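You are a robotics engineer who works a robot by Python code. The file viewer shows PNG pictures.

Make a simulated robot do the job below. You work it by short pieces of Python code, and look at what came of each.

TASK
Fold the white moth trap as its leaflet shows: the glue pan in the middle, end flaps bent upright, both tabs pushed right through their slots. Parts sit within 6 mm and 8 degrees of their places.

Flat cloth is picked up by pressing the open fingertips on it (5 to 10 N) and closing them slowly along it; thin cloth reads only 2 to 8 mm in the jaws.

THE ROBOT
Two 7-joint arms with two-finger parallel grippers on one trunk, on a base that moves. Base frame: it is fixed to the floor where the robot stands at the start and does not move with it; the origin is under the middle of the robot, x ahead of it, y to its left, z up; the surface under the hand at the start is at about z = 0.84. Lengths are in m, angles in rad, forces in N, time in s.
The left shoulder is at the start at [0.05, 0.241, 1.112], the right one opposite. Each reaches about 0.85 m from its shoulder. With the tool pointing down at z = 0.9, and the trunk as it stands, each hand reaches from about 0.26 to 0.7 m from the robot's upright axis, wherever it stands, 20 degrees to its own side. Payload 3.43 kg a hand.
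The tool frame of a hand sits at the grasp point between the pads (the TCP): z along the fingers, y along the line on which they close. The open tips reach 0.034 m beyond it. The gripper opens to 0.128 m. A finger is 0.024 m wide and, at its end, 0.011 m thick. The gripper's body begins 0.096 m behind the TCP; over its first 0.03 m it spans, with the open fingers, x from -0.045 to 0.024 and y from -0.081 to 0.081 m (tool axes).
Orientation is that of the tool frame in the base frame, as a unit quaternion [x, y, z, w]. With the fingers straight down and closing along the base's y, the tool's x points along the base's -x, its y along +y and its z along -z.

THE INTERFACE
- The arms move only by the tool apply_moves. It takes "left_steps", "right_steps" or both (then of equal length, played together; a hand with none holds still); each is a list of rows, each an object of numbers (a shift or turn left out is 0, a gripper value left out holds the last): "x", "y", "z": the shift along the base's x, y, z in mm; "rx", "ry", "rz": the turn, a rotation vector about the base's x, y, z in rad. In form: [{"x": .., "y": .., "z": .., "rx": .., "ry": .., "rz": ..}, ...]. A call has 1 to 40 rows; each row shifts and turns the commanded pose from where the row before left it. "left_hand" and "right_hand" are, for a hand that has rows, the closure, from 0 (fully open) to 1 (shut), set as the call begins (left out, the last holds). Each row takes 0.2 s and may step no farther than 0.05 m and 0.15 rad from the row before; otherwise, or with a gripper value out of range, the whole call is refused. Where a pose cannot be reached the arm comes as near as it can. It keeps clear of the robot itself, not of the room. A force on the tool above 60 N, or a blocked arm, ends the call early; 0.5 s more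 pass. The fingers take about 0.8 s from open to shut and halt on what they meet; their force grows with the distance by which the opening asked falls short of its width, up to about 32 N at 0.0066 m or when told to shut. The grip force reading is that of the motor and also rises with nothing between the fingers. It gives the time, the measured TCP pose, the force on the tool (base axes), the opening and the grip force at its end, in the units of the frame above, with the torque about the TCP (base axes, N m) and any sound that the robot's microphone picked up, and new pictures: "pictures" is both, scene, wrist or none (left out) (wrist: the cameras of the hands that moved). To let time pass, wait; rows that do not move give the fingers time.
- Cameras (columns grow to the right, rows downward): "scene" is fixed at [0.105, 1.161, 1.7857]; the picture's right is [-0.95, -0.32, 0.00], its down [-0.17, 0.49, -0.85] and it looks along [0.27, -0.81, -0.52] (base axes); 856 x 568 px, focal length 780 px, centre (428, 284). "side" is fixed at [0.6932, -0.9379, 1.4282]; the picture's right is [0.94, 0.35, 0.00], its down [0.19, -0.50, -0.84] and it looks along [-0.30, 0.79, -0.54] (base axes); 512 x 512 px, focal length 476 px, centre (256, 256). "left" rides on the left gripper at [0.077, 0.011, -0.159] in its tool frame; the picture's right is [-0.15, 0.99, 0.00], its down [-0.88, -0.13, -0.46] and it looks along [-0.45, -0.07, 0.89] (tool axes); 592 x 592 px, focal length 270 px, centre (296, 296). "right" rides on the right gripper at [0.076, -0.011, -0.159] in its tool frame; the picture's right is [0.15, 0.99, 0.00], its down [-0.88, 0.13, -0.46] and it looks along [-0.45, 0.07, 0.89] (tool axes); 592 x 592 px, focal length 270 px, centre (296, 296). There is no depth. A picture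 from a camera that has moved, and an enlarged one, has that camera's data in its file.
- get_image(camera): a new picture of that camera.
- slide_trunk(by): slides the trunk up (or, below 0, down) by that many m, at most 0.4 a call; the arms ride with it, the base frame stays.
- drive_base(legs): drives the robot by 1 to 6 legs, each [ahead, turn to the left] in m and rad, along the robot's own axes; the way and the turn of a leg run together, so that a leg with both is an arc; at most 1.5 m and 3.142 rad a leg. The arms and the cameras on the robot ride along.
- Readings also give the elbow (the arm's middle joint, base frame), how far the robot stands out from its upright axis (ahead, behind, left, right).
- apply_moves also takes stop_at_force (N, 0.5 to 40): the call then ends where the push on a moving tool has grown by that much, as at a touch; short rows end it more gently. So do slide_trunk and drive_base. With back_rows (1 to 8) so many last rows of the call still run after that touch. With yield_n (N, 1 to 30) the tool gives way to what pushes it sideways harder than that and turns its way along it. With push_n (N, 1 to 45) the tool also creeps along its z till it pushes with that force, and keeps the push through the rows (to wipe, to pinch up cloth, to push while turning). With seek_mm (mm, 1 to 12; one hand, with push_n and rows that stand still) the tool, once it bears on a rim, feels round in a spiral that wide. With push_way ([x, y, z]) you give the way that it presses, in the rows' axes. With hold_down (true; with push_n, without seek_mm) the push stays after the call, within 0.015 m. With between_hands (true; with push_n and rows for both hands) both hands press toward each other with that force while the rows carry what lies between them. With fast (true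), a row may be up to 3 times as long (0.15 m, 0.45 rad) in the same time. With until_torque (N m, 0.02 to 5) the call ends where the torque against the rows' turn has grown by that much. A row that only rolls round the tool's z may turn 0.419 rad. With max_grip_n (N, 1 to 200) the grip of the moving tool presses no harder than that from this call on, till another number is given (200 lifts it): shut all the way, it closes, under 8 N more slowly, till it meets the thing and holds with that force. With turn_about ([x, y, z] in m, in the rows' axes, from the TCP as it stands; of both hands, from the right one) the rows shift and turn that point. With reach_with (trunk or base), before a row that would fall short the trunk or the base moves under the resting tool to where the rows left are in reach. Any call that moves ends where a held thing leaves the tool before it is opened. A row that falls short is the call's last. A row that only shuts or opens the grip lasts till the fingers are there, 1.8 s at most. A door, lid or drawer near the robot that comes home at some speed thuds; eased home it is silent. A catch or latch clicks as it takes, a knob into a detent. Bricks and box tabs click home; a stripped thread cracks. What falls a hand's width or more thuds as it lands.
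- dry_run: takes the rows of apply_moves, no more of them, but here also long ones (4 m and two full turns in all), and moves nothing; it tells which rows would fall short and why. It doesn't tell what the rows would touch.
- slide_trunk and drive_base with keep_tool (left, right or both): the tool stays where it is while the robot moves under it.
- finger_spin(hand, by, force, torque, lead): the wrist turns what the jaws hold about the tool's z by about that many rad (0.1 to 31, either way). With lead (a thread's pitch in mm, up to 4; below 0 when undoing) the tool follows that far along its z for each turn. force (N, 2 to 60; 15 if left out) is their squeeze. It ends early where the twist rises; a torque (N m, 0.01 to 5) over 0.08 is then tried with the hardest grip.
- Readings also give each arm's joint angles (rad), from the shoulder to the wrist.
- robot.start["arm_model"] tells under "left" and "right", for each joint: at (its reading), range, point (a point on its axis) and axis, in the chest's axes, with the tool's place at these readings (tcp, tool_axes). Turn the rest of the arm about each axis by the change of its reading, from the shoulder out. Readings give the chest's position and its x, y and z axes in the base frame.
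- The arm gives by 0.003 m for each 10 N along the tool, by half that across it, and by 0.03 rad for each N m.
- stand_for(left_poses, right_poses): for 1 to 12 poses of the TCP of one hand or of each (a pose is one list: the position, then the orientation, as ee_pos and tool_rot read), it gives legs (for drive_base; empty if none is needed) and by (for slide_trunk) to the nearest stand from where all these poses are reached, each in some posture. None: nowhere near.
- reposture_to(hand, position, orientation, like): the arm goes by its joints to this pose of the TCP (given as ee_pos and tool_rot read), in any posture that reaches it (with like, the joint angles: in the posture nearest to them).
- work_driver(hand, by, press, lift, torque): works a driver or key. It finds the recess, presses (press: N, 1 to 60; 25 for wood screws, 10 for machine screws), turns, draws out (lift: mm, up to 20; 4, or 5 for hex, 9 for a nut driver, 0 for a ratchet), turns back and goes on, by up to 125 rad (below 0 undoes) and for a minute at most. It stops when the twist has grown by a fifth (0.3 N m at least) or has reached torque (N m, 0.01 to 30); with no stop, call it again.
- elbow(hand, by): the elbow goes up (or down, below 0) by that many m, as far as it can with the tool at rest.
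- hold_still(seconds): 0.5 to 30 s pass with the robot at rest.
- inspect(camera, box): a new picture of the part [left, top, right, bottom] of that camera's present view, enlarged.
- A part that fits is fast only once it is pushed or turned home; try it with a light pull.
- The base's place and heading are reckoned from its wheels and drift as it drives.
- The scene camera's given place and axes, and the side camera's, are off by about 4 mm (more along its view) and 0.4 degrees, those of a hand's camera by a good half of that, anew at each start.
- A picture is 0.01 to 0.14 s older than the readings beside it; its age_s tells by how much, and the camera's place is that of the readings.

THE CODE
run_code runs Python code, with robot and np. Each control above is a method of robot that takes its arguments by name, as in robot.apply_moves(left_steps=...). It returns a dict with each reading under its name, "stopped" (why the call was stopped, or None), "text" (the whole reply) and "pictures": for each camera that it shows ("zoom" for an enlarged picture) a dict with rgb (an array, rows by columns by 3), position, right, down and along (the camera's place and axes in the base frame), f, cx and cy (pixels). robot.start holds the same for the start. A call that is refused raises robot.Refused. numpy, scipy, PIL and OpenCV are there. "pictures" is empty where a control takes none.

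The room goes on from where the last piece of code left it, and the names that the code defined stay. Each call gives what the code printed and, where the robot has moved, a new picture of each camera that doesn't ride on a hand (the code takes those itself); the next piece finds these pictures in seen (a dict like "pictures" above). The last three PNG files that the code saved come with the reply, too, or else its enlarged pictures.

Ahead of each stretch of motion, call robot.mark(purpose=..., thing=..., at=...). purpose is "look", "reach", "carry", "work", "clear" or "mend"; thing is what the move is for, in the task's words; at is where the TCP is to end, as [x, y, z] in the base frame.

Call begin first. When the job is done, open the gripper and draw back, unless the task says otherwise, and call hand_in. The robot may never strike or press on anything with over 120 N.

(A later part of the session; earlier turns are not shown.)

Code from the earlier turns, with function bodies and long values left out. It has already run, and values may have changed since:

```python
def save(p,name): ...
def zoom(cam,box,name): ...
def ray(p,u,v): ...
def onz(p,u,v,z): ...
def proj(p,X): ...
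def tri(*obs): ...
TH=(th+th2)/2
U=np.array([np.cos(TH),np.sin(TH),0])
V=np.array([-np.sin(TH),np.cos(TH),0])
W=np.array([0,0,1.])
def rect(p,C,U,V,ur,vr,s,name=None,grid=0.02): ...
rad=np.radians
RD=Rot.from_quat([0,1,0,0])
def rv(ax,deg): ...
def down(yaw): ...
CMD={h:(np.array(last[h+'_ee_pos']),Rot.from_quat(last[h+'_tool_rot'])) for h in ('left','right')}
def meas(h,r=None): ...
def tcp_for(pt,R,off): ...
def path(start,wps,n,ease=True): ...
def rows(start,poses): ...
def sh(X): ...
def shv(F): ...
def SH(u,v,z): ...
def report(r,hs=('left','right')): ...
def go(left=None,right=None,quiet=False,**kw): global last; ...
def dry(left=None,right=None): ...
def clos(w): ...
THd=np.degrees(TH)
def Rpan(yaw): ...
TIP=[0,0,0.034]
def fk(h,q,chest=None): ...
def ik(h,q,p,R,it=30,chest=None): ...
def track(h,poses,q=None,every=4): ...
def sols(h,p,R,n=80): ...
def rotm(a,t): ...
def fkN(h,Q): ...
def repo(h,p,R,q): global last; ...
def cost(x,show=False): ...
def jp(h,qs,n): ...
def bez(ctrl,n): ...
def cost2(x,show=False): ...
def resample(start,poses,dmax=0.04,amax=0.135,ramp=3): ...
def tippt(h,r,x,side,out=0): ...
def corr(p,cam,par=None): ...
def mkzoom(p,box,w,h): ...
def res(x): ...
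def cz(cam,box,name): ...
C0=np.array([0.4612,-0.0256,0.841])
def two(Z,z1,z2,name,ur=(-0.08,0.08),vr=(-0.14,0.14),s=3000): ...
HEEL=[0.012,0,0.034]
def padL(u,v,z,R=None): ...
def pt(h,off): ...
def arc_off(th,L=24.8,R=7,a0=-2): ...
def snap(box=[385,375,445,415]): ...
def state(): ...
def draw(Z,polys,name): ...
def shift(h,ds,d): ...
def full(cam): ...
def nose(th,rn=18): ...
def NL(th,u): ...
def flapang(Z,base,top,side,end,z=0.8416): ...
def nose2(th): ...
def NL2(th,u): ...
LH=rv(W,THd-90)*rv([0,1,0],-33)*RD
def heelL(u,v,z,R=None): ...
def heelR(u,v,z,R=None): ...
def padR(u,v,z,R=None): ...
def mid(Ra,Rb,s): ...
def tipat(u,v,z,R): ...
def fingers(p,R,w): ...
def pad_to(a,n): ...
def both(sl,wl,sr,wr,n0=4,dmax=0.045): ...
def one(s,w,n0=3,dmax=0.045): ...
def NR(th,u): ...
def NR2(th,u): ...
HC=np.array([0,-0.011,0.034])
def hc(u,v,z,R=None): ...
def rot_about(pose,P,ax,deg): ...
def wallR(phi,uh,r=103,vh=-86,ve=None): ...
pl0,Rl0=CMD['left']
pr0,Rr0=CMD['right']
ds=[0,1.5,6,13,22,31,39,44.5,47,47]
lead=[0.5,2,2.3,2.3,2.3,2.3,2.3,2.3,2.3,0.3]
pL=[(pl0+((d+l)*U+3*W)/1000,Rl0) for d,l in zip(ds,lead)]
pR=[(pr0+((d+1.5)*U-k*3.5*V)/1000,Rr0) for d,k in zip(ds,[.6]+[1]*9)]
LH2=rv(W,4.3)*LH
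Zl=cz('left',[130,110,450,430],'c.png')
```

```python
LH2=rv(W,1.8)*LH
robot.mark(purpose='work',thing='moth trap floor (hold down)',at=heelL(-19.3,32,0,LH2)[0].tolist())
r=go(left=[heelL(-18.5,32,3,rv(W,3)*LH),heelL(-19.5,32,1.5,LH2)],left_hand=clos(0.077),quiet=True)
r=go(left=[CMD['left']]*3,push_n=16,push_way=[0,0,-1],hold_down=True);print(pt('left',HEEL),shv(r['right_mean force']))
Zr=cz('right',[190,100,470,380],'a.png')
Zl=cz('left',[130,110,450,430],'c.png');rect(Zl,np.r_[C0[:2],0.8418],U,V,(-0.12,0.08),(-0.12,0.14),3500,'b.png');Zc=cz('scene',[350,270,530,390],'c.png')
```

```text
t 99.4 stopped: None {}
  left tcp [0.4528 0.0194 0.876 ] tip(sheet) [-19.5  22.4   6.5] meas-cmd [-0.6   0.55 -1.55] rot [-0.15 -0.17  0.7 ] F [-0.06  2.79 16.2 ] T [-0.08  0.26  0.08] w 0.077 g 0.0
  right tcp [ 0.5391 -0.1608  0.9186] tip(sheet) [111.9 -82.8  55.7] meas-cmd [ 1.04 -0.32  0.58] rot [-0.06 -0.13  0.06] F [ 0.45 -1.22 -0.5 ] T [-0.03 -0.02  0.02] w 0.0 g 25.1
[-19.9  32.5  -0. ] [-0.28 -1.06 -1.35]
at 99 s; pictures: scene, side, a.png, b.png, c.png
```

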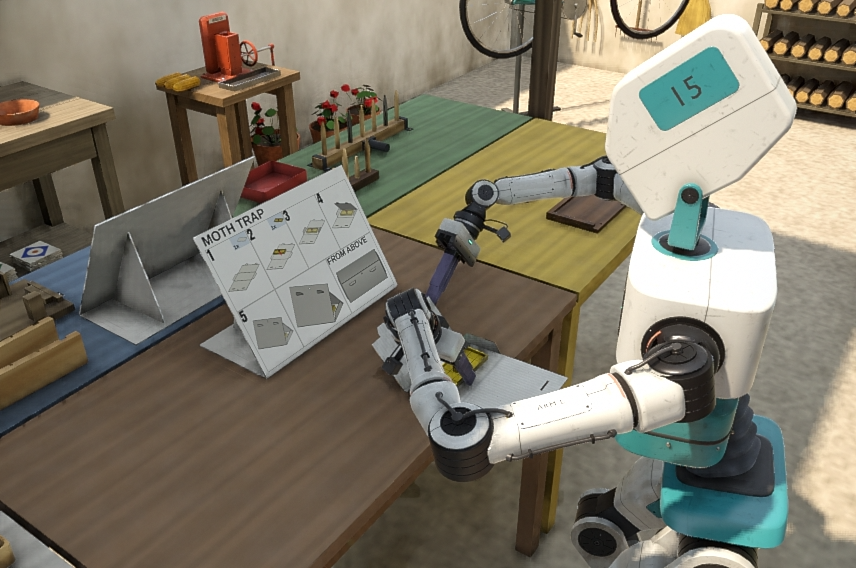

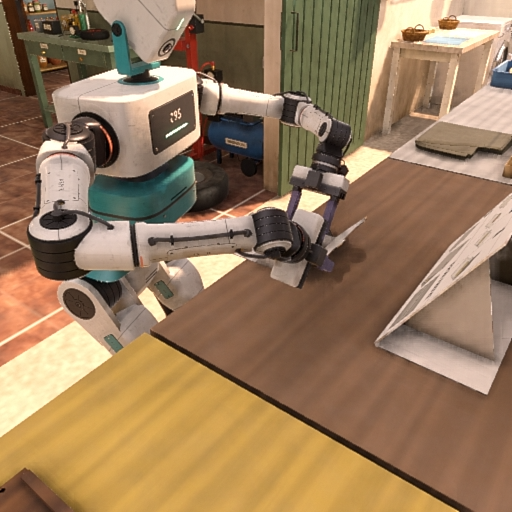

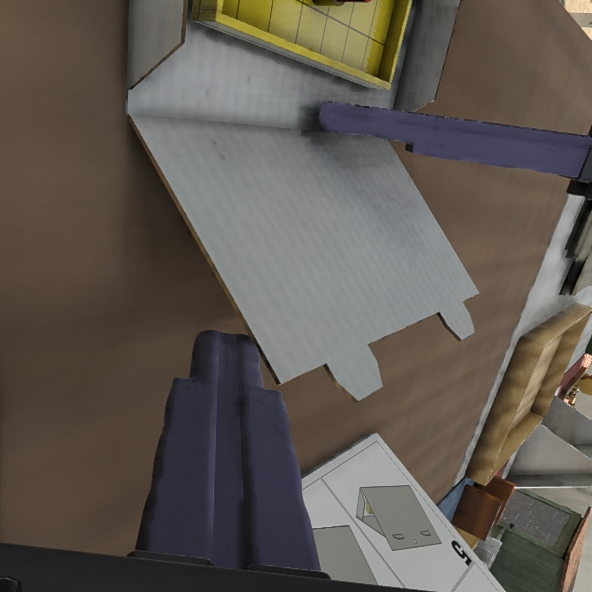

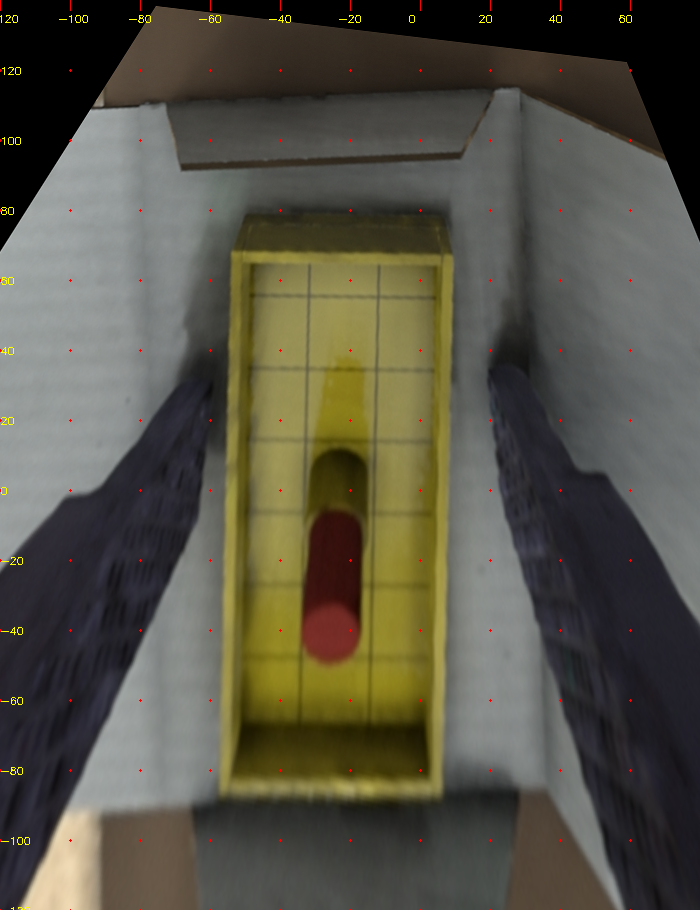

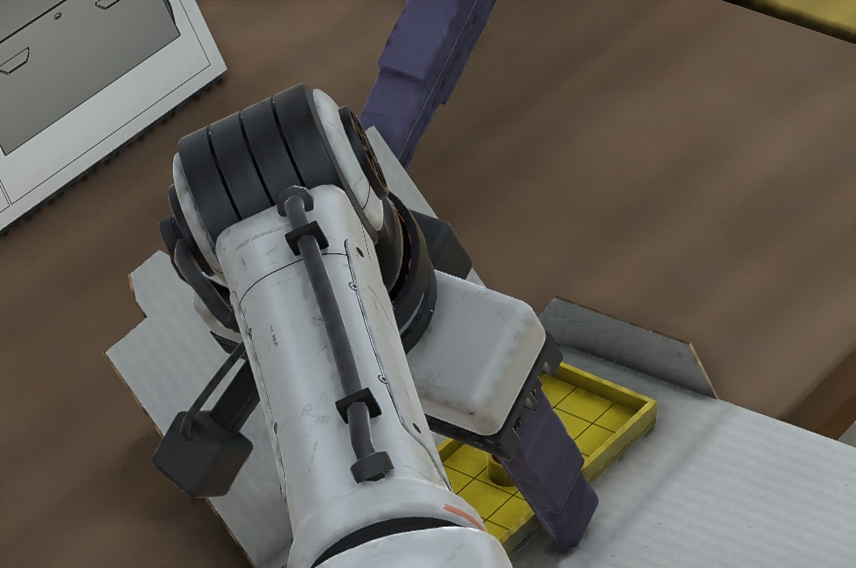

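```python
C0t,Ut,Vt=C0.copy(),U.copy(),V.copy()
def reframe(du,dv,dyaw):
    global C0,U,V,TH,THd
    C0=SH(du,dv,0);THd=THd+dyaw;TH=rad(THd);U=np.array([np.cos(TH),np.sin(TH),0]);V=np.array([-np.sin(TH),np.cos(TH),0])
reframe(-21.3,12.0,2.5)
RR=rv(U,50)*down(THd);VE=-100.
h=pt('right',HC);hg=16.9+(h[1]+14.1-VE)*0.839;un,zt=h[0]-12-55,h[2]+hg
ph0,r0=np.degrees(np.arctan2(zt,un)),np.hypot(un,zt);print(h,ph0,r0)
print('corner',sh(tri((Zr,281,384),(Zc,374,127))[0]),'hinge',sh(onz(Zr,130,114,0.8416)))
ps=[wallR(p,55,r_,v) for p,r_,v in ((ph0+3,r0,h[1]),(ph0+8,r0,h[1]),(ph0+14,r0,h[1]),(65,r0+1,h[1]+1.5),(69,r0+3,h[1]+5),(71.5,r0+5.5,h[1]+10),(72,r0+7,-89),(72,r0+7,-89),(72,r0+7,-89))]
robot.mark(purpose='work',thing='tab wall',at=ps[-1][0].tolist())
r=go(right=ps);print(pt('right',HC),shv(r['right_mean force']))
Zr=cz('right',[170,100,470,400],'a.png');Zs=cz('side',[230,170,380,320],'b.png');Zc=cz('scene',[350,270,530,390],'c.png')
```

```text
[ 128.6 -107.6   47.3] 48.51117335173951 92.98478403615292
corner [124.6 -99.6  81.5] hinge [ 51.8 -98.7   0.6]
t 101.3 stopped: None {}
  left tcp [0.4528 0.0194 0.876 ] tip(sheet) [ 2.2 10.3  6.5] meas-cmd [0. 0. 0.] rot [-0.17 -0.05  0.5 ] F [-0.32  1.77 15.5 ] T [-0.06  0.2   0.07] w 0.077 g 0.2
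  right tcp [ 0.5148 -0.1369  0.9292] tip(sheet) [ 98.6 -82.8  66.4] meas-cmd [-0.16 -0.87  1.06] rot [ 0.07 -0.3   0.15] F [ 1.15 -0.96  1.1 ] T [ 0.01  0.02 -0.02] w 0.0 g 24.9
[ 98.7 -89.8  57.9] [ 0.87 -1.51  0.63]
at 101 s; pictures: scene, side, a.png, b.png, c.png
```

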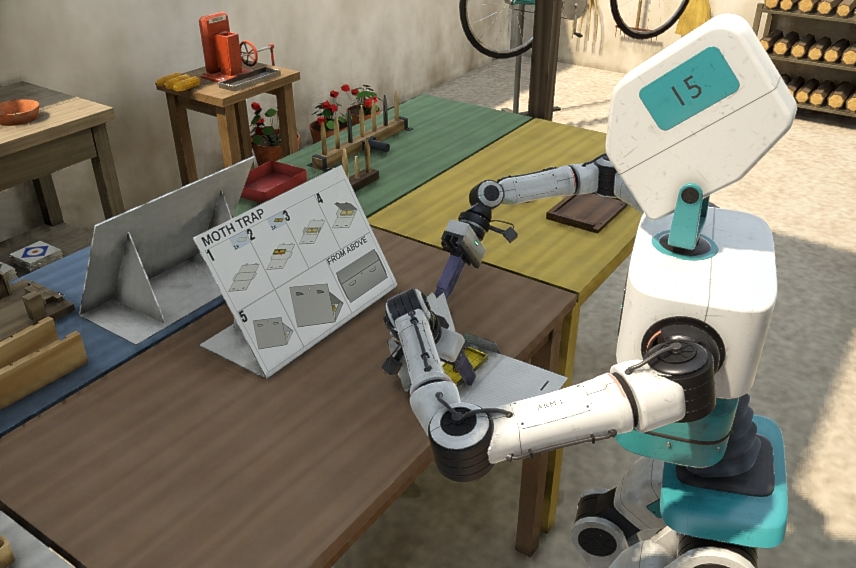

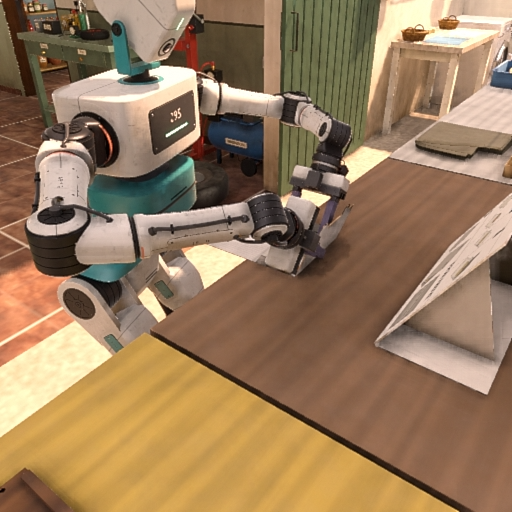

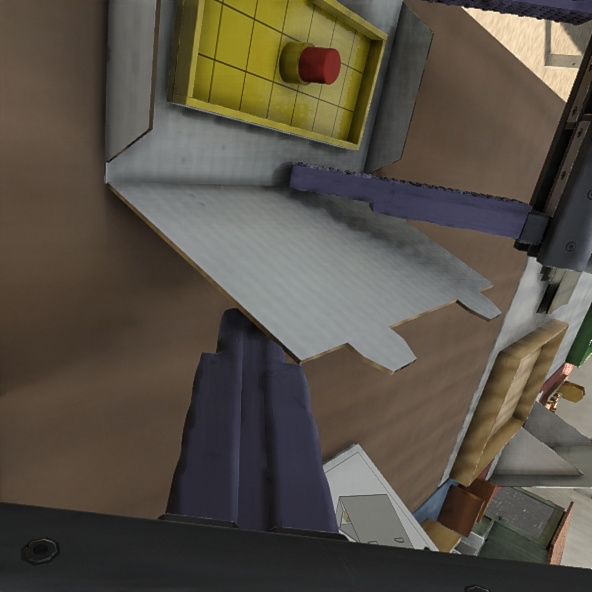

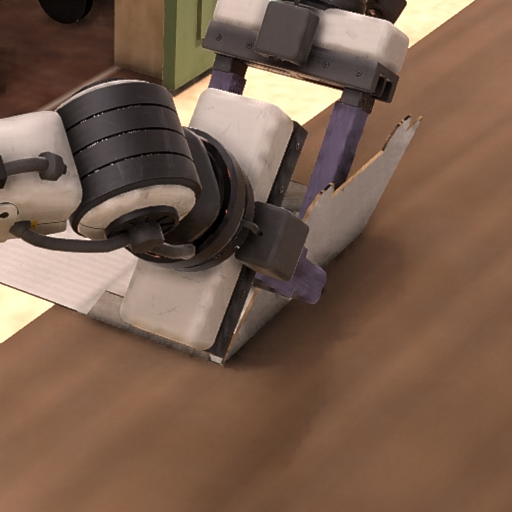

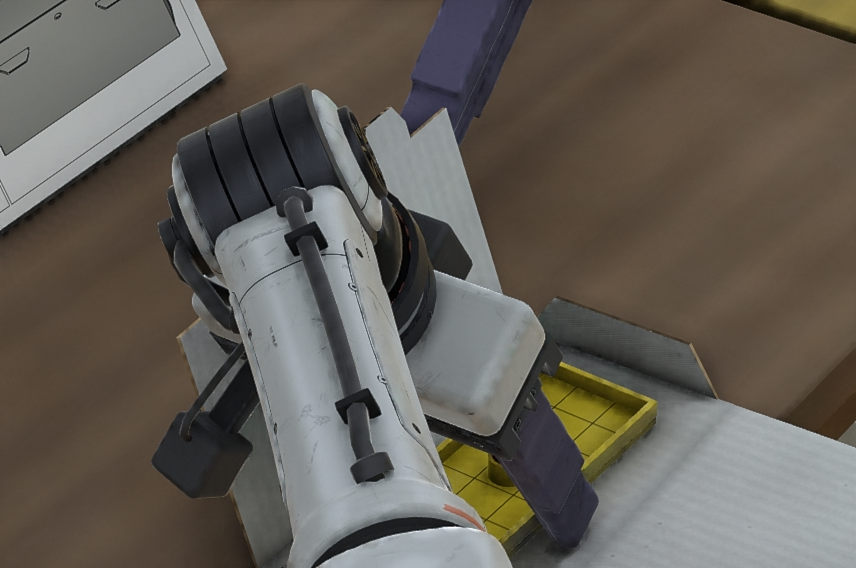

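```python
ps=[wallR(p,55,100,-90.5) for p in (70,64,56,47,38,31,26.5,25)]
r=go(right=ps);print(pt('right',HC))
LH2=rv(W,THd-90)*rv([0,1,0],-33)*RD
CMD['left']=(meas('left')[0]-[0,0,0.0075],CMD['left'][1])
robot.mark(purpose='mend',thing='glue pan (square it)',at=heelL(0.5,20,2.5,LH2)[0].tolist())
r=go(left=[heelL(2,20,0,CMD['left'][1]),heelL(2,20,3,CMD['left'][1]),heelL(0.5,20,3,rv(W,-0.3)*LH2),heelL(0.5,20,3,rv(W,-0.3)*LH2)]);print(pt('left',HEEL))
Zr=cz('right',[170,100,470,400],'a.png')
Zl=cz('left',[130,110,450,430],'c.png');rect(Zl,np.r_[C0[:2],0.8418],U,V,(-0.1,0.1),(-0.12,0.12),3500,'b.png');Zc=cz('scene',[350,270,530,390],'c.png')
```

```text
t 103.2 stopped: None {}
  left tcp [0.4528 0.0194 0.8759] tip(sheet) [ 2.1 10.3  6.4] meas-cmd [ 0.   0.  -0.1] rot [-0.17 -0.1   0.35] F [-0.73  2.19 15.8 ] T [-0.08  0.27  0.01] w 0.077 g 0.1
  right tcp [ 0.5722 -0.1516  0.877 ] tip(sheet) [157.9 -83.9  14.1] meas-cmd [-0.17 -0.42  0.97] rot [-0.06 -0.07 -0.12] F [-0.04  0.61  0.1 ] T [-0.01 -0.02  0.03] w 0.0 g 24.9
[157.9 -91.    5.7]
t 104.2 stopped: None {}
  left tcp [0.4503 0.0181 0.8782] tip(sheet) [-0.   8.5  8.7] meas-cmd [-0.48 -1.37 -0.85] rot [-0.17 -0.1  -0.05] F [ 0.6  -0.37  0.1 ] T [-0.02 -0.03 -0.02] w 0.0773 g 0.1
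  right tcp [ 0.574  -0.151   0.8745] tip(sheet) [159.5 -82.9  11.6] meas-cmd [ 1.44  0.58 -1.53] rot [-0.06 -0.07 -0.12] F [-0.07 -0.12  0.  ] T [-0.    0.06 -0.02] w 0.0 g 24.9
[ 0.1 18.5  2.2]
at 104 s; pictures: scene, side, a.png, b.png, c.png
```

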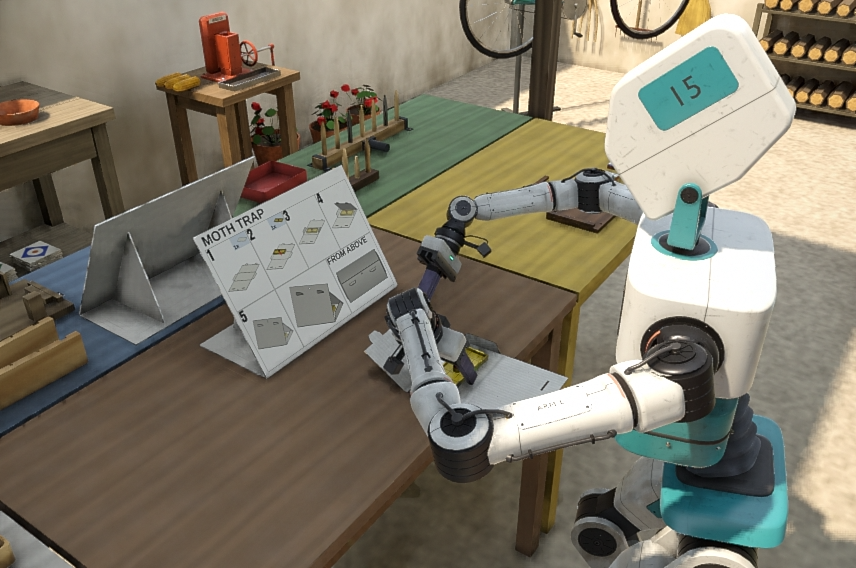

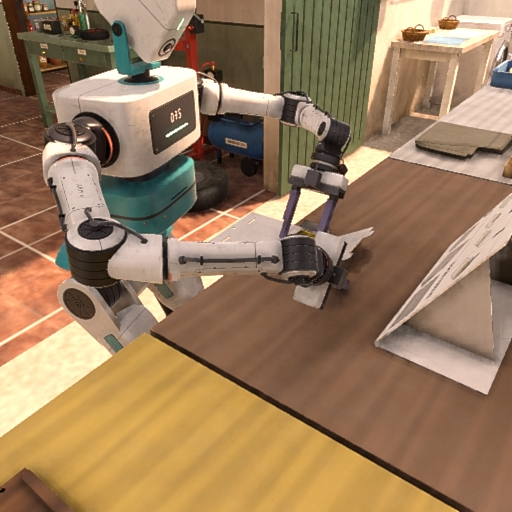

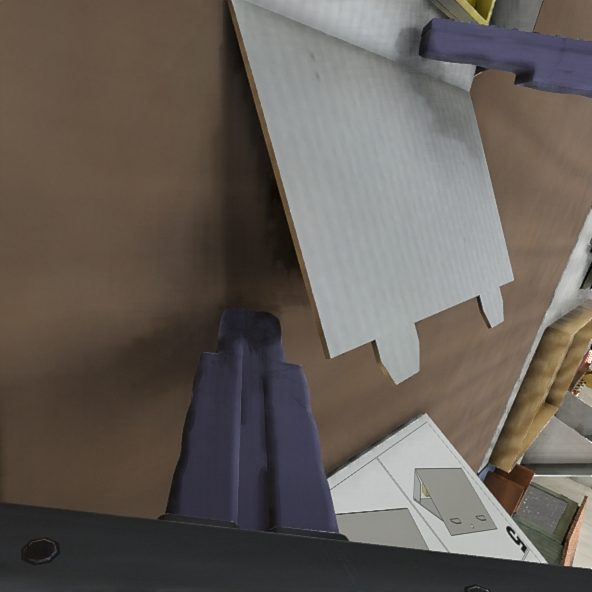

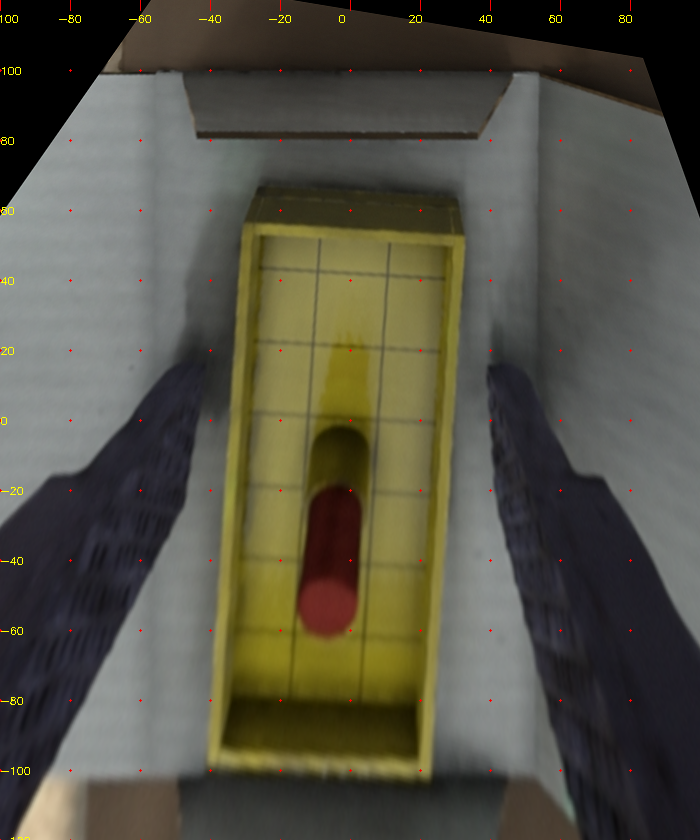

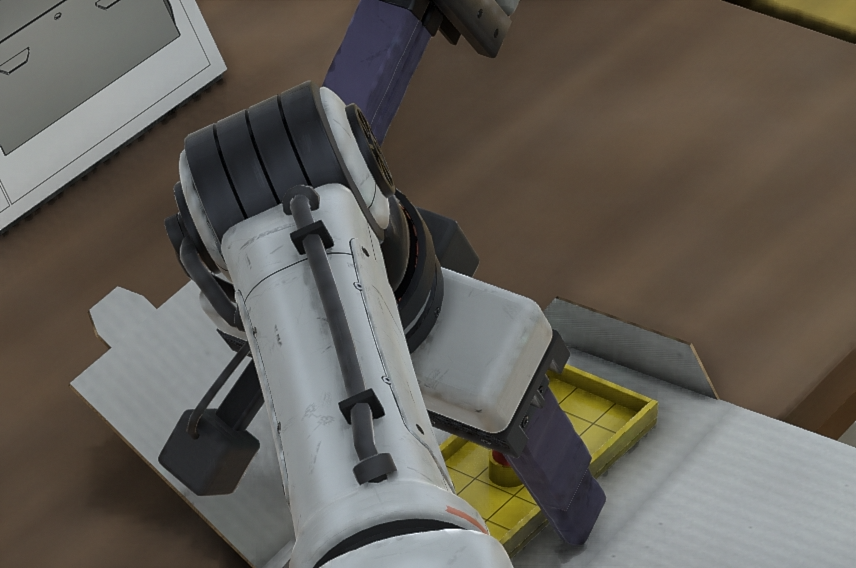

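```python
r=go(left=[CMD['left']],left_hand=clos(0.0555),quiet=True)
r=go(left=shift('left',[0,1.5,3,3],V));print(pt('left',HEEL))
Zl=cz('left',[130,110,450,430],'c.png');rect(Zl,np.r_[C0[:2],0.8418],U,V,(-0.1,0.1),(-0.12,0.12),3500,'b.png');
```

```text
t 106.0 stopped: None {}
  left tcp [0.4516 0.0226 0.879 ] tip(sheet) [ 0.3 13.1  9.6] meas-cmd [-0.25  0.31 -0.05] rot [-0.26 -0.16  0.04] F [0.63 0.36 0.2 ] T [0.01 0.02 0.03] w 0.0576 g 9.8
  right tcp [ 0.574  -0.151   0.8742] tip(sheet) [159.5 -82.9  11.3] meas-cmd [ 1.44  0.58 -1.83] rot [-0.06 -0.07 -0.12] F [-0.62  0.88  0.3 ] T [-0.    0.01 -0.02] w 0.0 g 25.6
[ 0.4 23.2  3. ]
at 106 s; pictures: scene, side, c.png, b.png
```

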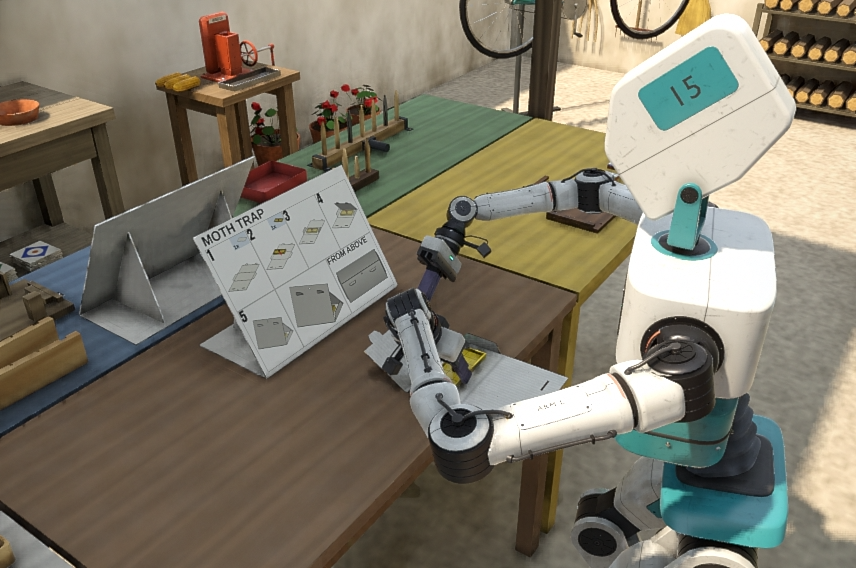

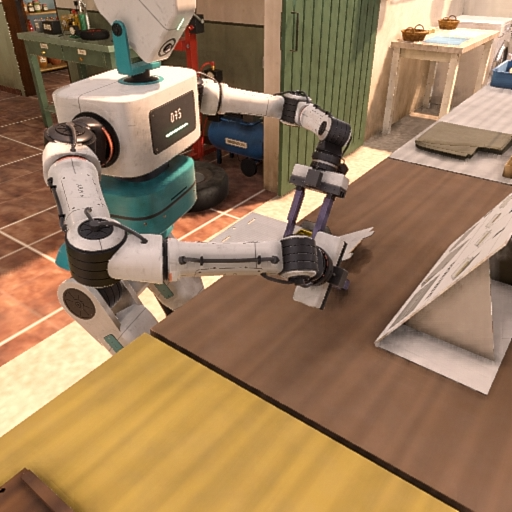

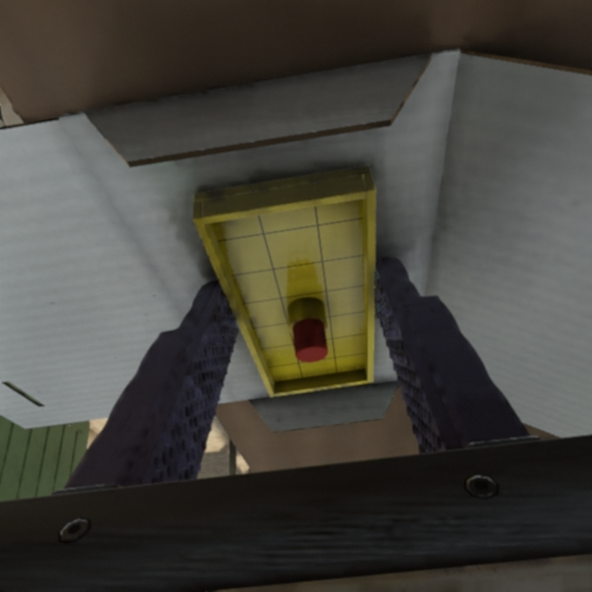

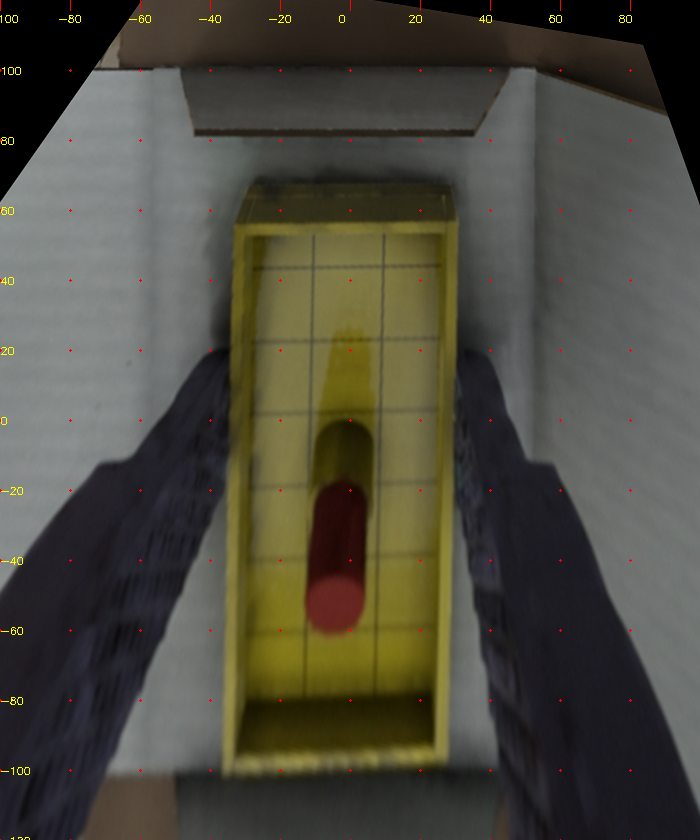

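```python
RP0=rv(U,-90)*down(THd)
def wallL(phi,vt=77,r=126.5,dz=0,du=0):
    a=rad(phi);return tipat(-55+du-r*np.cos(a),vt,r*np.sin(a)+dz,rv(V,phi)*RP0)
def hand_pts(p,R,w):
    P=[[x,s*(w/2+o),0.034] for s in (-1,1) for x in (-.012,.012) for o in (0,.011)]
    P+=[[x,y,z] for x in (-.045,.024) for y in (-.081,.081) for z in (-.096,-.14)]+[[-.085,y,z] for y in (-.022,.022) for z in (-.11,-.18)]+[[.1,y,z] for y in (-.03,.03) for z in (-.14,-.2)]
    return p+R.apply(P)
def clear_table(ps,w):
    m=1
    for p,R in ps:
        X=hand_pts(p,R,w);du=-0.0925-(X-C0t)@Ut;dz=X[:,2]-0.84
        m=min(m,np.maximum(du,dz).min())
    return m
start=CMD['left']
pl_=one(start,[heelL(0,30,45,LH2),tipat(-80,100,75,mid(LH2,RP0,0.45)),tipat(-172,128,25,mid(LH2,RP0,0.92)),wallL(0,118,dz=-1)]);print(len(pl_),clear_table(pl_[2:],0.075))
fold=[wallL(p) for p in np.linspace(0,122,12)];print(clear_table(fold,0.002))
fr=[CMD['right']]*len(pl_)+[wallR(p,55,103,-89) for p in np.linspace(33,128,12)]
dry(left=pl_+fold,right=fr);q=track('left',pl_,every=50);track('left',fold,q,every=3);track('right',fr[-12:],every=6);
```

```text
25 0.013140338156693479
0.024535772177361137
every row is in reach
24 [ 0.58  1.19 -1.22  1.66  2.86 -1.32 -0.56] 0.0008 [0.1282 0.5213 1.001 ]
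2 [ 0.64  1.21 -1.19  1.85  2.86 -1.17 -0.04] 0.0014 [0.1305 0.5245 1.0116]
5 [ 0.78  1.16 -1.12  1.83  2.86 -1.18  0.74] 0.0003 [0.1547 0.5172 1.0136]
8 [ 0.97  0.99 -1.19  1.6   2.86 -1.23  1.42] 0.0 [0.2085 0.4887 1.0096]
11 [ 1.08  0.76 -1.27  1.25  2.86 -1.35  1.97] 0.0 [0.2626 0.4402 1.0017]
5 [ 1.44  1.01 -1.48  1.74  2.11 -0.89  0.74] 0.0 [ 0.2295 -0.4944  1.0873]
11 [ 1.44  1.13 -1.53  2.01  1.99 -0.77  0.89] 0.0 [ 0.1983 -0.5141  1.0897]
at 106 s; pictures: scene, side
```

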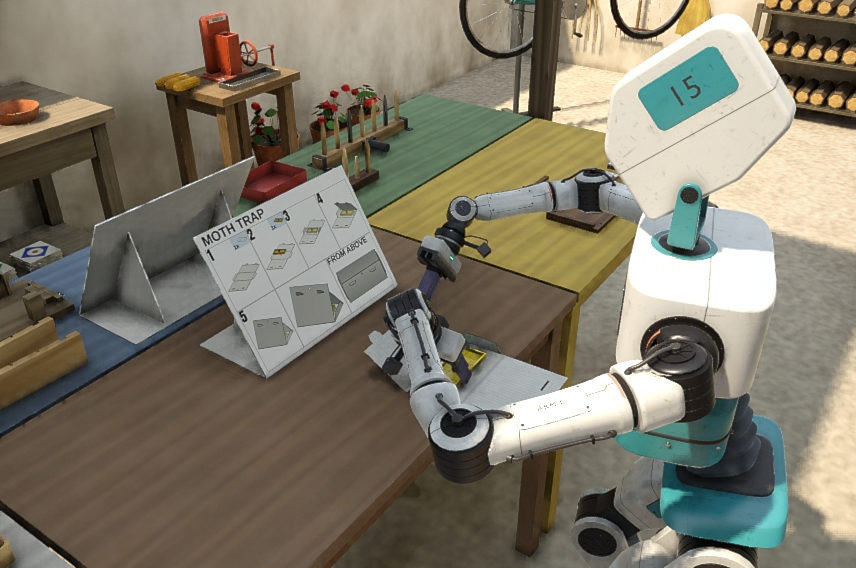

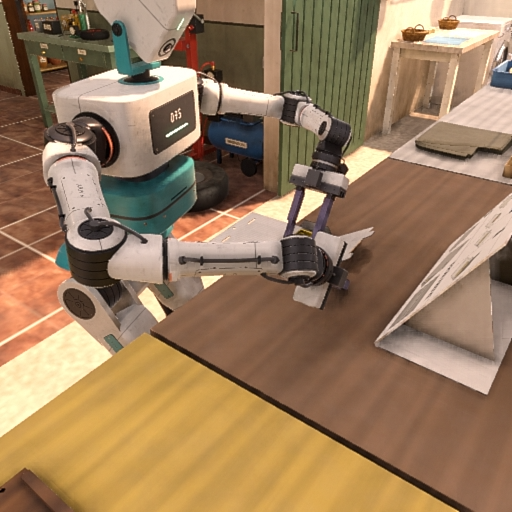

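```python
robot.mark(purpose='clear',thing='glue pan',at=heelL(0,30,45,LH2)[0].tolist())
r=go(left=[CMD['left']]*2+[heelL(0.5,23.5,8,CMD['left'][1]),heelL(0.3,26,24,LH2),heelL(0,30,45,LH2)],left_hand=clos(0.076),quiet=True)
robot.mark(purpose='reach',thing='slot wall',at=wallL(0)[0].tolist())
pl_=resample(CMD['left'],path(CMD['left'],[tipat(-80,100,75,mid(LH2,RP0,0.45)),tipat(-172,126,22,mid(LH2,RP0,0.92)),wallL(0,112,dz=-1)],100,ease=False),amax=0.14);print(len(pl_),clear_table(pl_,0.04))
r=go(left=pl_,left_hand=clos(0.03));print(r['left_joint angles'],r['left_elbow'])
Zl=full('left');save(Zl,'a.png');Zc=cz('scene',[350,290,590,450],'b.png');Zs=cz('side',[190,170,340,320],'c.png')
```

```text
15 0.014731118030215096
t 111.4 stopped: None {}
  left tcp [0.2991 0.1749 0.8376] tip(sheet) [-183.2  110.8   -3.5] meas-cmd [-1.74 -1.24 -2.4 ] rot [0.2  0.35 0.03] F [-1.66 -0.8  -0.5 ] T [ 0.02 -0.01 -0.03] w 0.0295 g 0.0
  right tcp [ 0.5741 -0.1511  0.8741] tip(sheet) [159.7 -83.   11.2] meas-cmd [ 1.56  0.5  -1.93] rot [-0.06 -0.07 -0.12] F [ 1.24 -0.01  0.3 ] T [-0.    0.06  0.03] w 0.0 g 25.0
[0.578, 1.189, -1.229, 1.677, 2.861, -1.297, -0.553] [0.1277, 0.522, 1.0026]
at 111 s; pictures: scene, side, a.png, b.png, c.png
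```

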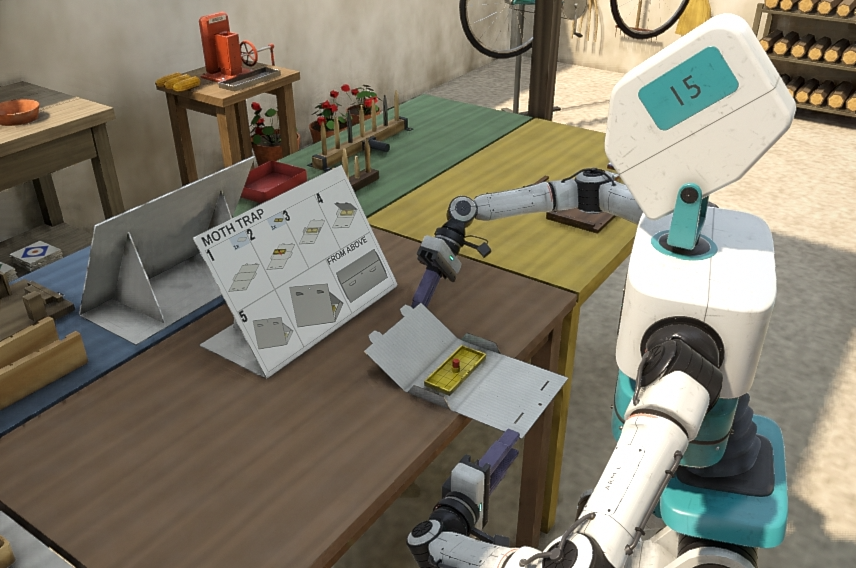

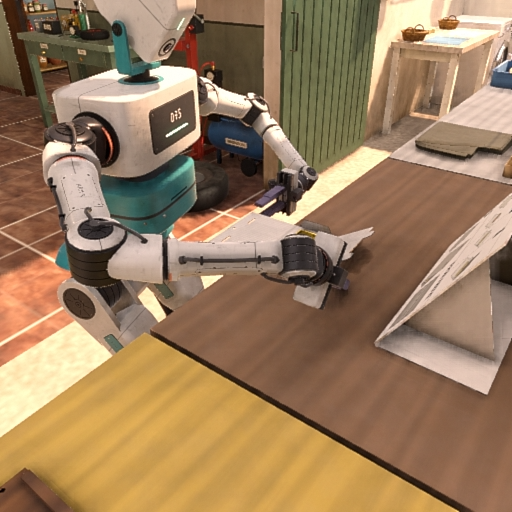

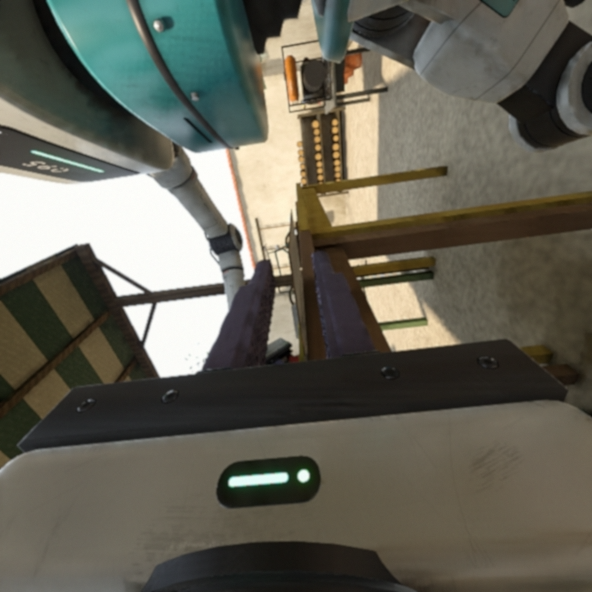

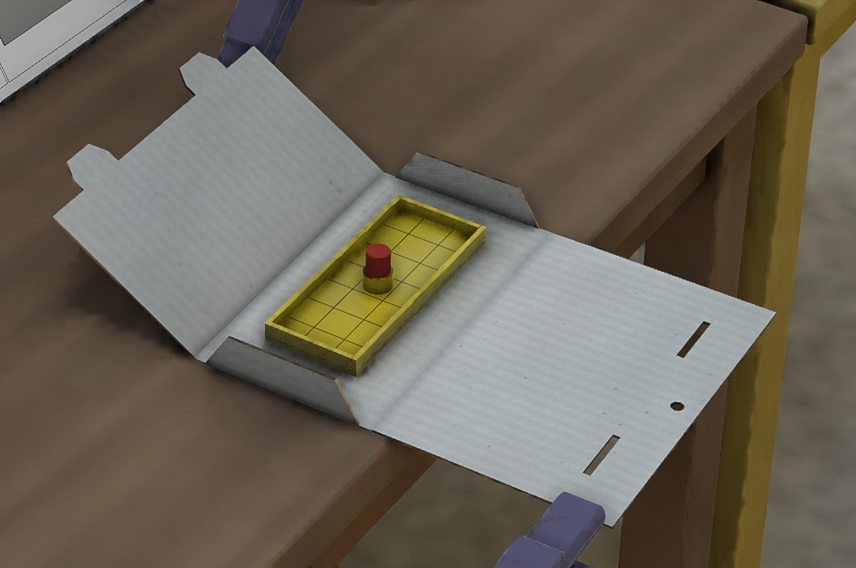

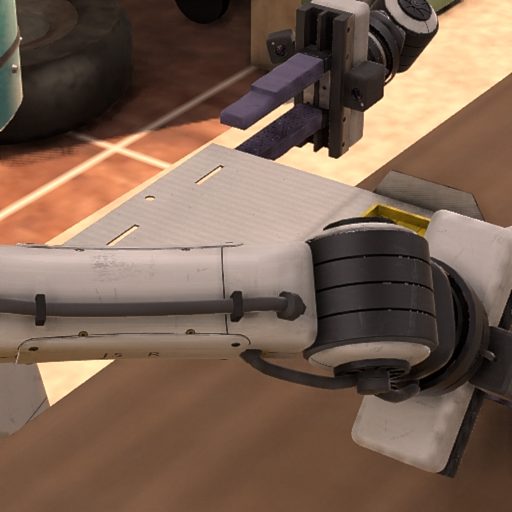

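```python
rect(Zc,np.r_[C0[:2],0.8425],U,V,(-0.22,0.1),(-0.13,0.13),3200,'b.png')
Zl=cz('left',[230,190,370,370],'a.png')
print('nearL',*[f(x) for f,x in zip((sh,str),tri((Zc,612,527),(Zs,213,144)))]);print('hole',sh(tri((Zc,677,406),(Zs,150,198))[0]))
print('scene only',[sh(onz(Zc,*uv,0.8425)) for uv in ((612,527),(776,313),(677,406))])
p,R=meas('left')
ft=[p+R.apply([x,-(0.01475+0.011),0.034]) for x in (0.012,-0.012)]
print('finger pred',[sh(x) for x in ft],[proj(Zc,x).round() for x in ft],[proj(Zs,x).round() for x in ft])
polys=[([SH(-55,100,0),SH(-193,100,0),SH(-193,-100,0)],(255,0,0))]+[([p+R.apply([x,s*0.0155,z]) for x,z in ((-0.012,0.034),(0.012,0.034),(0.012,0))],(0,255,0)) for s in (-1,1)]
draw(Zl,polys,'a.png')
Zc2=cz('scene',[480,405,540,445],'c.png');draw(Zc2,[([ft[1]+R.apply([0,0,-.02]),ft[1],ft[0],ft[0]+R.apply([0,0,-.02])],(0,255,0)),([SH(-150,100,0.6),SH(-193,100,.6),SH(-193,0,.6)],(255,0,0))],'c.png')
```

```text
nearL [-192.    99.1    1.5] [0.1, 0.1]
hole [-180.3   -0.8    2.4]
scene only [array([-191.9,   99.2,    1.5]), array([-191.9, -101.4,    1.5]), array([-179.7,   -1.5,    1.5])]
finger pred [array([-195.1,  110.7,   22.3]), array([-171.1,  110.7,   22.2])] [array([610., 511.]), array([566., 493.])] [array([218., 114.]), array([243., 121.])]
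at 111 s; pictures: b.png, a.png, c.png
```

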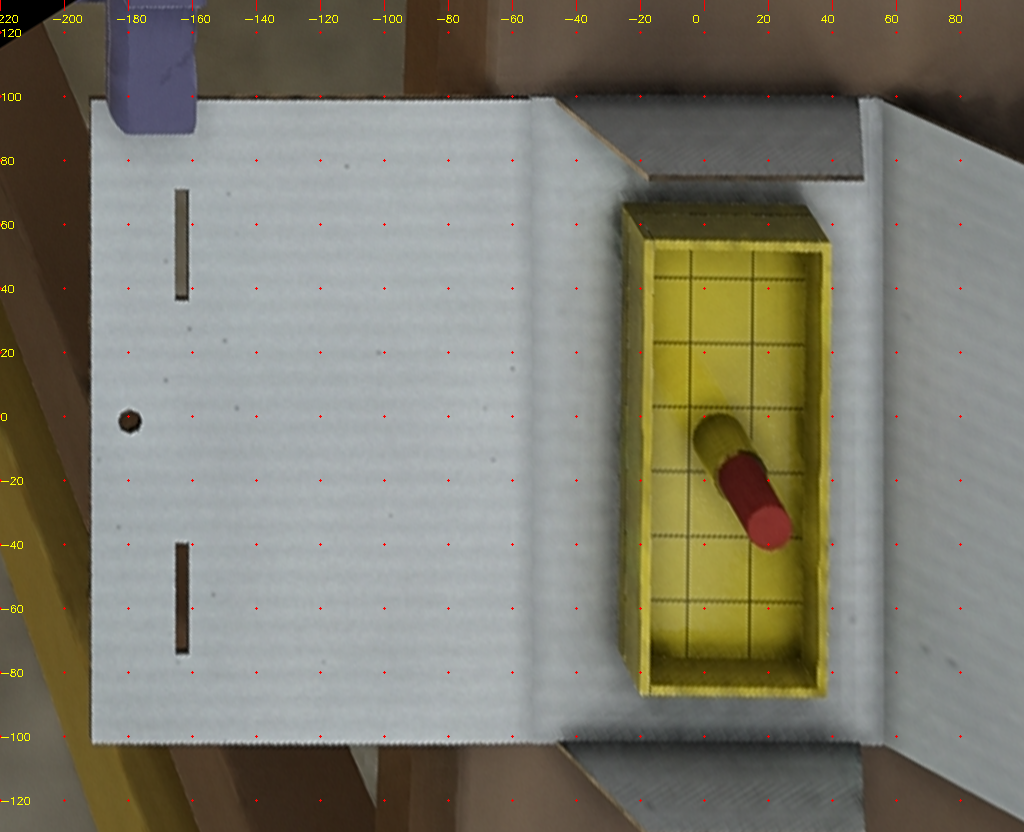

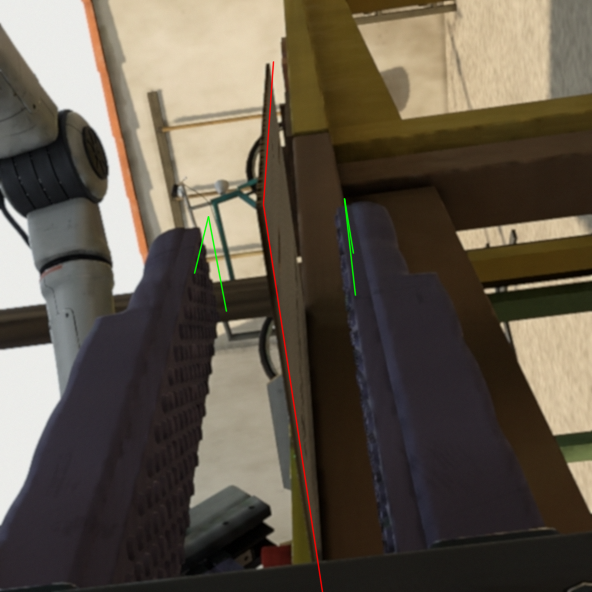

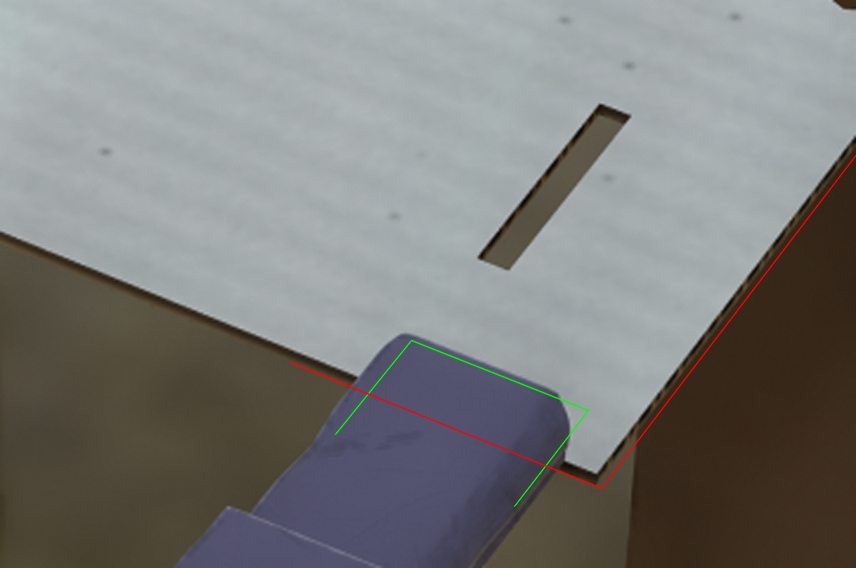

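```python
last=robot.elbow(hand='left',by=-0.035);report(last,['left']);print(last['left_joint angles'],last['left_elbow'])
off=meas('left')[0]-CMD['left'][0];CMD['left']=(CMD['left'][0]+0.6*off,CMD['left'][1])
r=go(left=[wallL(0,v,dz=-0.5) for v in (108,100,90,82,77.5,77,77)]);print(pt('left',TIP))
Zl=cz('left',[230,190,370,370],'a.png');Zc2=cz('scene',[480,395,550,445],'c.png')
```

```text
t 112.6 stopped: None {}
  left tcp [0.2992 0.1752 0.8379] tip(sheet) [-183.3  111.1   -3.2] meas-cmd [-1.71 -0.93 -2.1 ] rot [ 0.2   0.35 -0.13] F [-0.47 -0.62 -0.8 ] T [0.02 0.   0.03] w 0.0295 g 0.0
[0.309, 1.124, -0.864, 1.676, 2.716, -1.344, -0.429] [0.1079, 0.5157, 0.9717]
t 114.1 stopped: None {}
  left tcp [0.2934 0.1407 0.8415] tip(sheet) [-180.9   76.2    0.4] meas-cmd [ 0.61 -0.83  1.  ] rot [0.2  0.35 0.03] F [ 0.34  0.29 -0.3 ] T [ 0.01 -0.02 -0.01] w 0.0295 g 0.0
  right tcp [ 0.574  -0.151   0.8741] tip(sheet) [159.5 -82.9  11.2] meas-cmd [ 1.44  0.58 -1.93] rot [-0.06 -0.07 -0.12] F [-0.63  0.06 -0.6 ] T [-0.02 -0.05 -0.01] w 0.0 g 25.3
[-180.9   76.2    0.4]
at 114 s; pictures: scene, side, a.png, c.png
```

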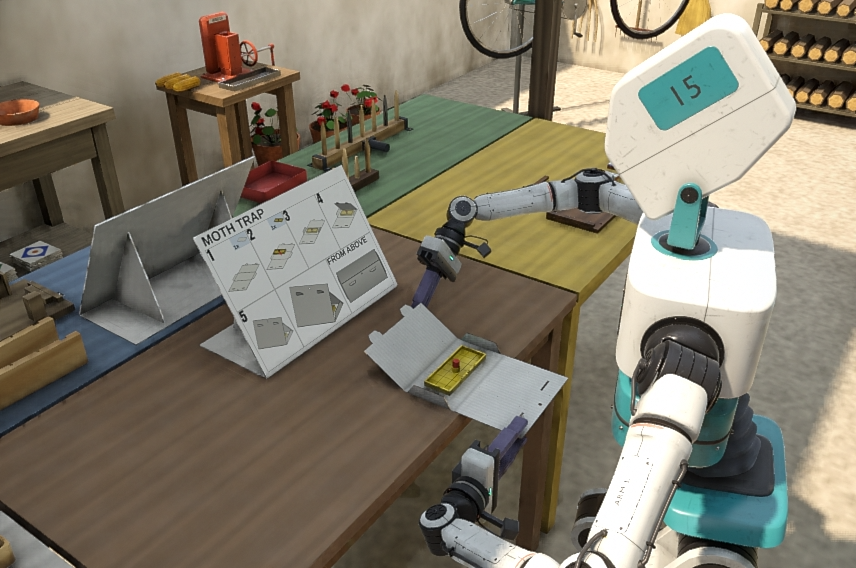

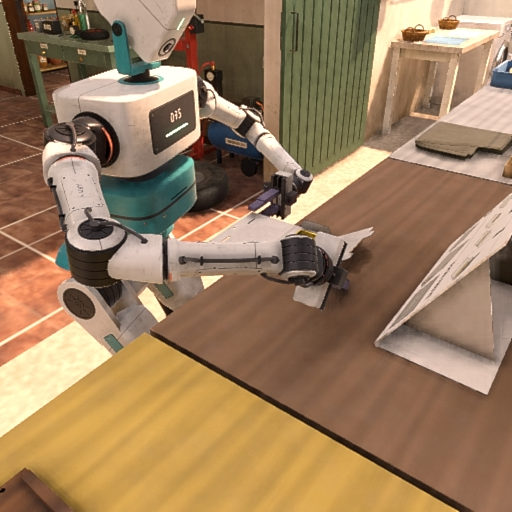

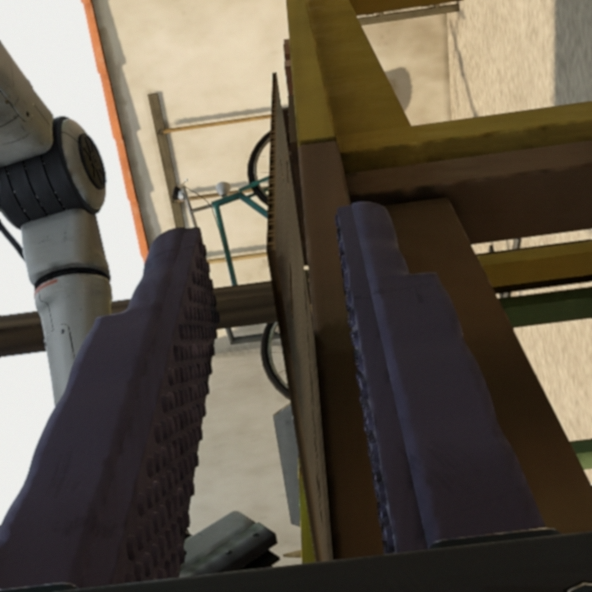

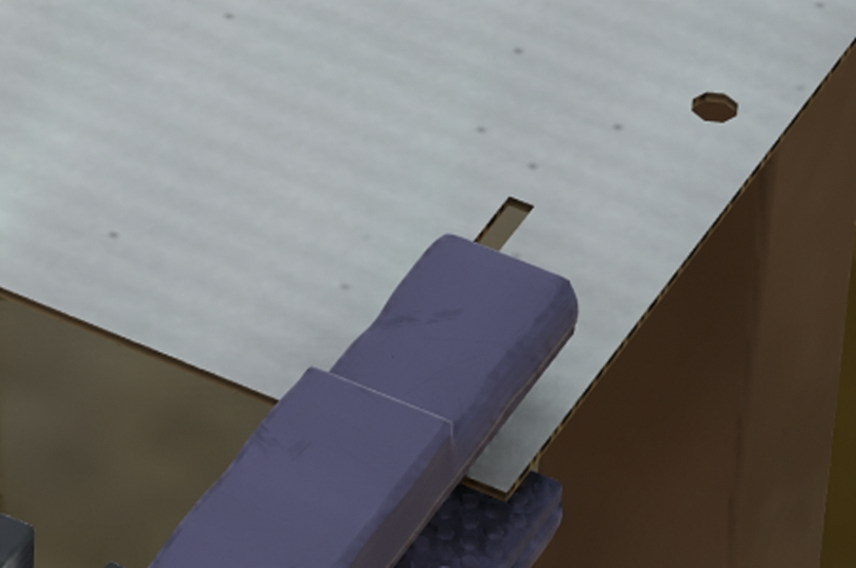

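```python
r=go(left=[wallL(0,77,r=128,dz=-0.7)]*4,left_hand=1.0);print(pt('left',TIP))
Zl=cz('left',[230,190,370,370],'a.png');Zc2=cz('scene',[480,395,550,445],'c.png');Zc=cz('scene',[350,290,590,450],'b.png')
rect(Zc,np.r_[C0[:2],0.8425],U,V,(-0.22,0.1),(-0.13,0.13),3200,'b.png');print(r['text'][:330])
```

```text
t 115.0 stopped: None {}
  left tcp [0.2911 0.1416 0.8424] tip(sheet) [-183.3   76.5    1.3] meas-cmd [-0.34 -0.49  2.1 ] rot [0.2  0.35 0.03] F [-0.12  0.49  0.3 ] T [-0.03  0.01  0.  ] w 0.0016 g 32.1
  right tcp [ 0.574  -0.151   0.8741] tip(sheet) [159.5 -82.9  11.2] meas-cmd [ 1.44  0.58 -1.93] rot [-0.06 -0.07 -0.12] F [-1.04  0.06  0.2 ] T [0. 0. 0.] w 0.0 g 25.7
[-183.3   76.5    1.3]
time_s: 115.0
left_ee_pos: [0.2911, 0.1416, 0.8424]
left_tool_rot: [0.08, 0.704, -0.701, -0.084]
left_wrist_force: [0.0, 0.5, 0.3]
left_mean force: [-0.02, 0.19, 0.05]
left_ft_torque: [-0.03, 0.02, 0.0]
left_grip_width: 0.0016
left_grasp_force: 32.1
left_joint angles: [0.297, 1.094, -0.873, 1.763, 2.683, -1.241, -0.394]
left_elb
at 115 s; pictures: scene, side, a.png, c.png, b.png
```

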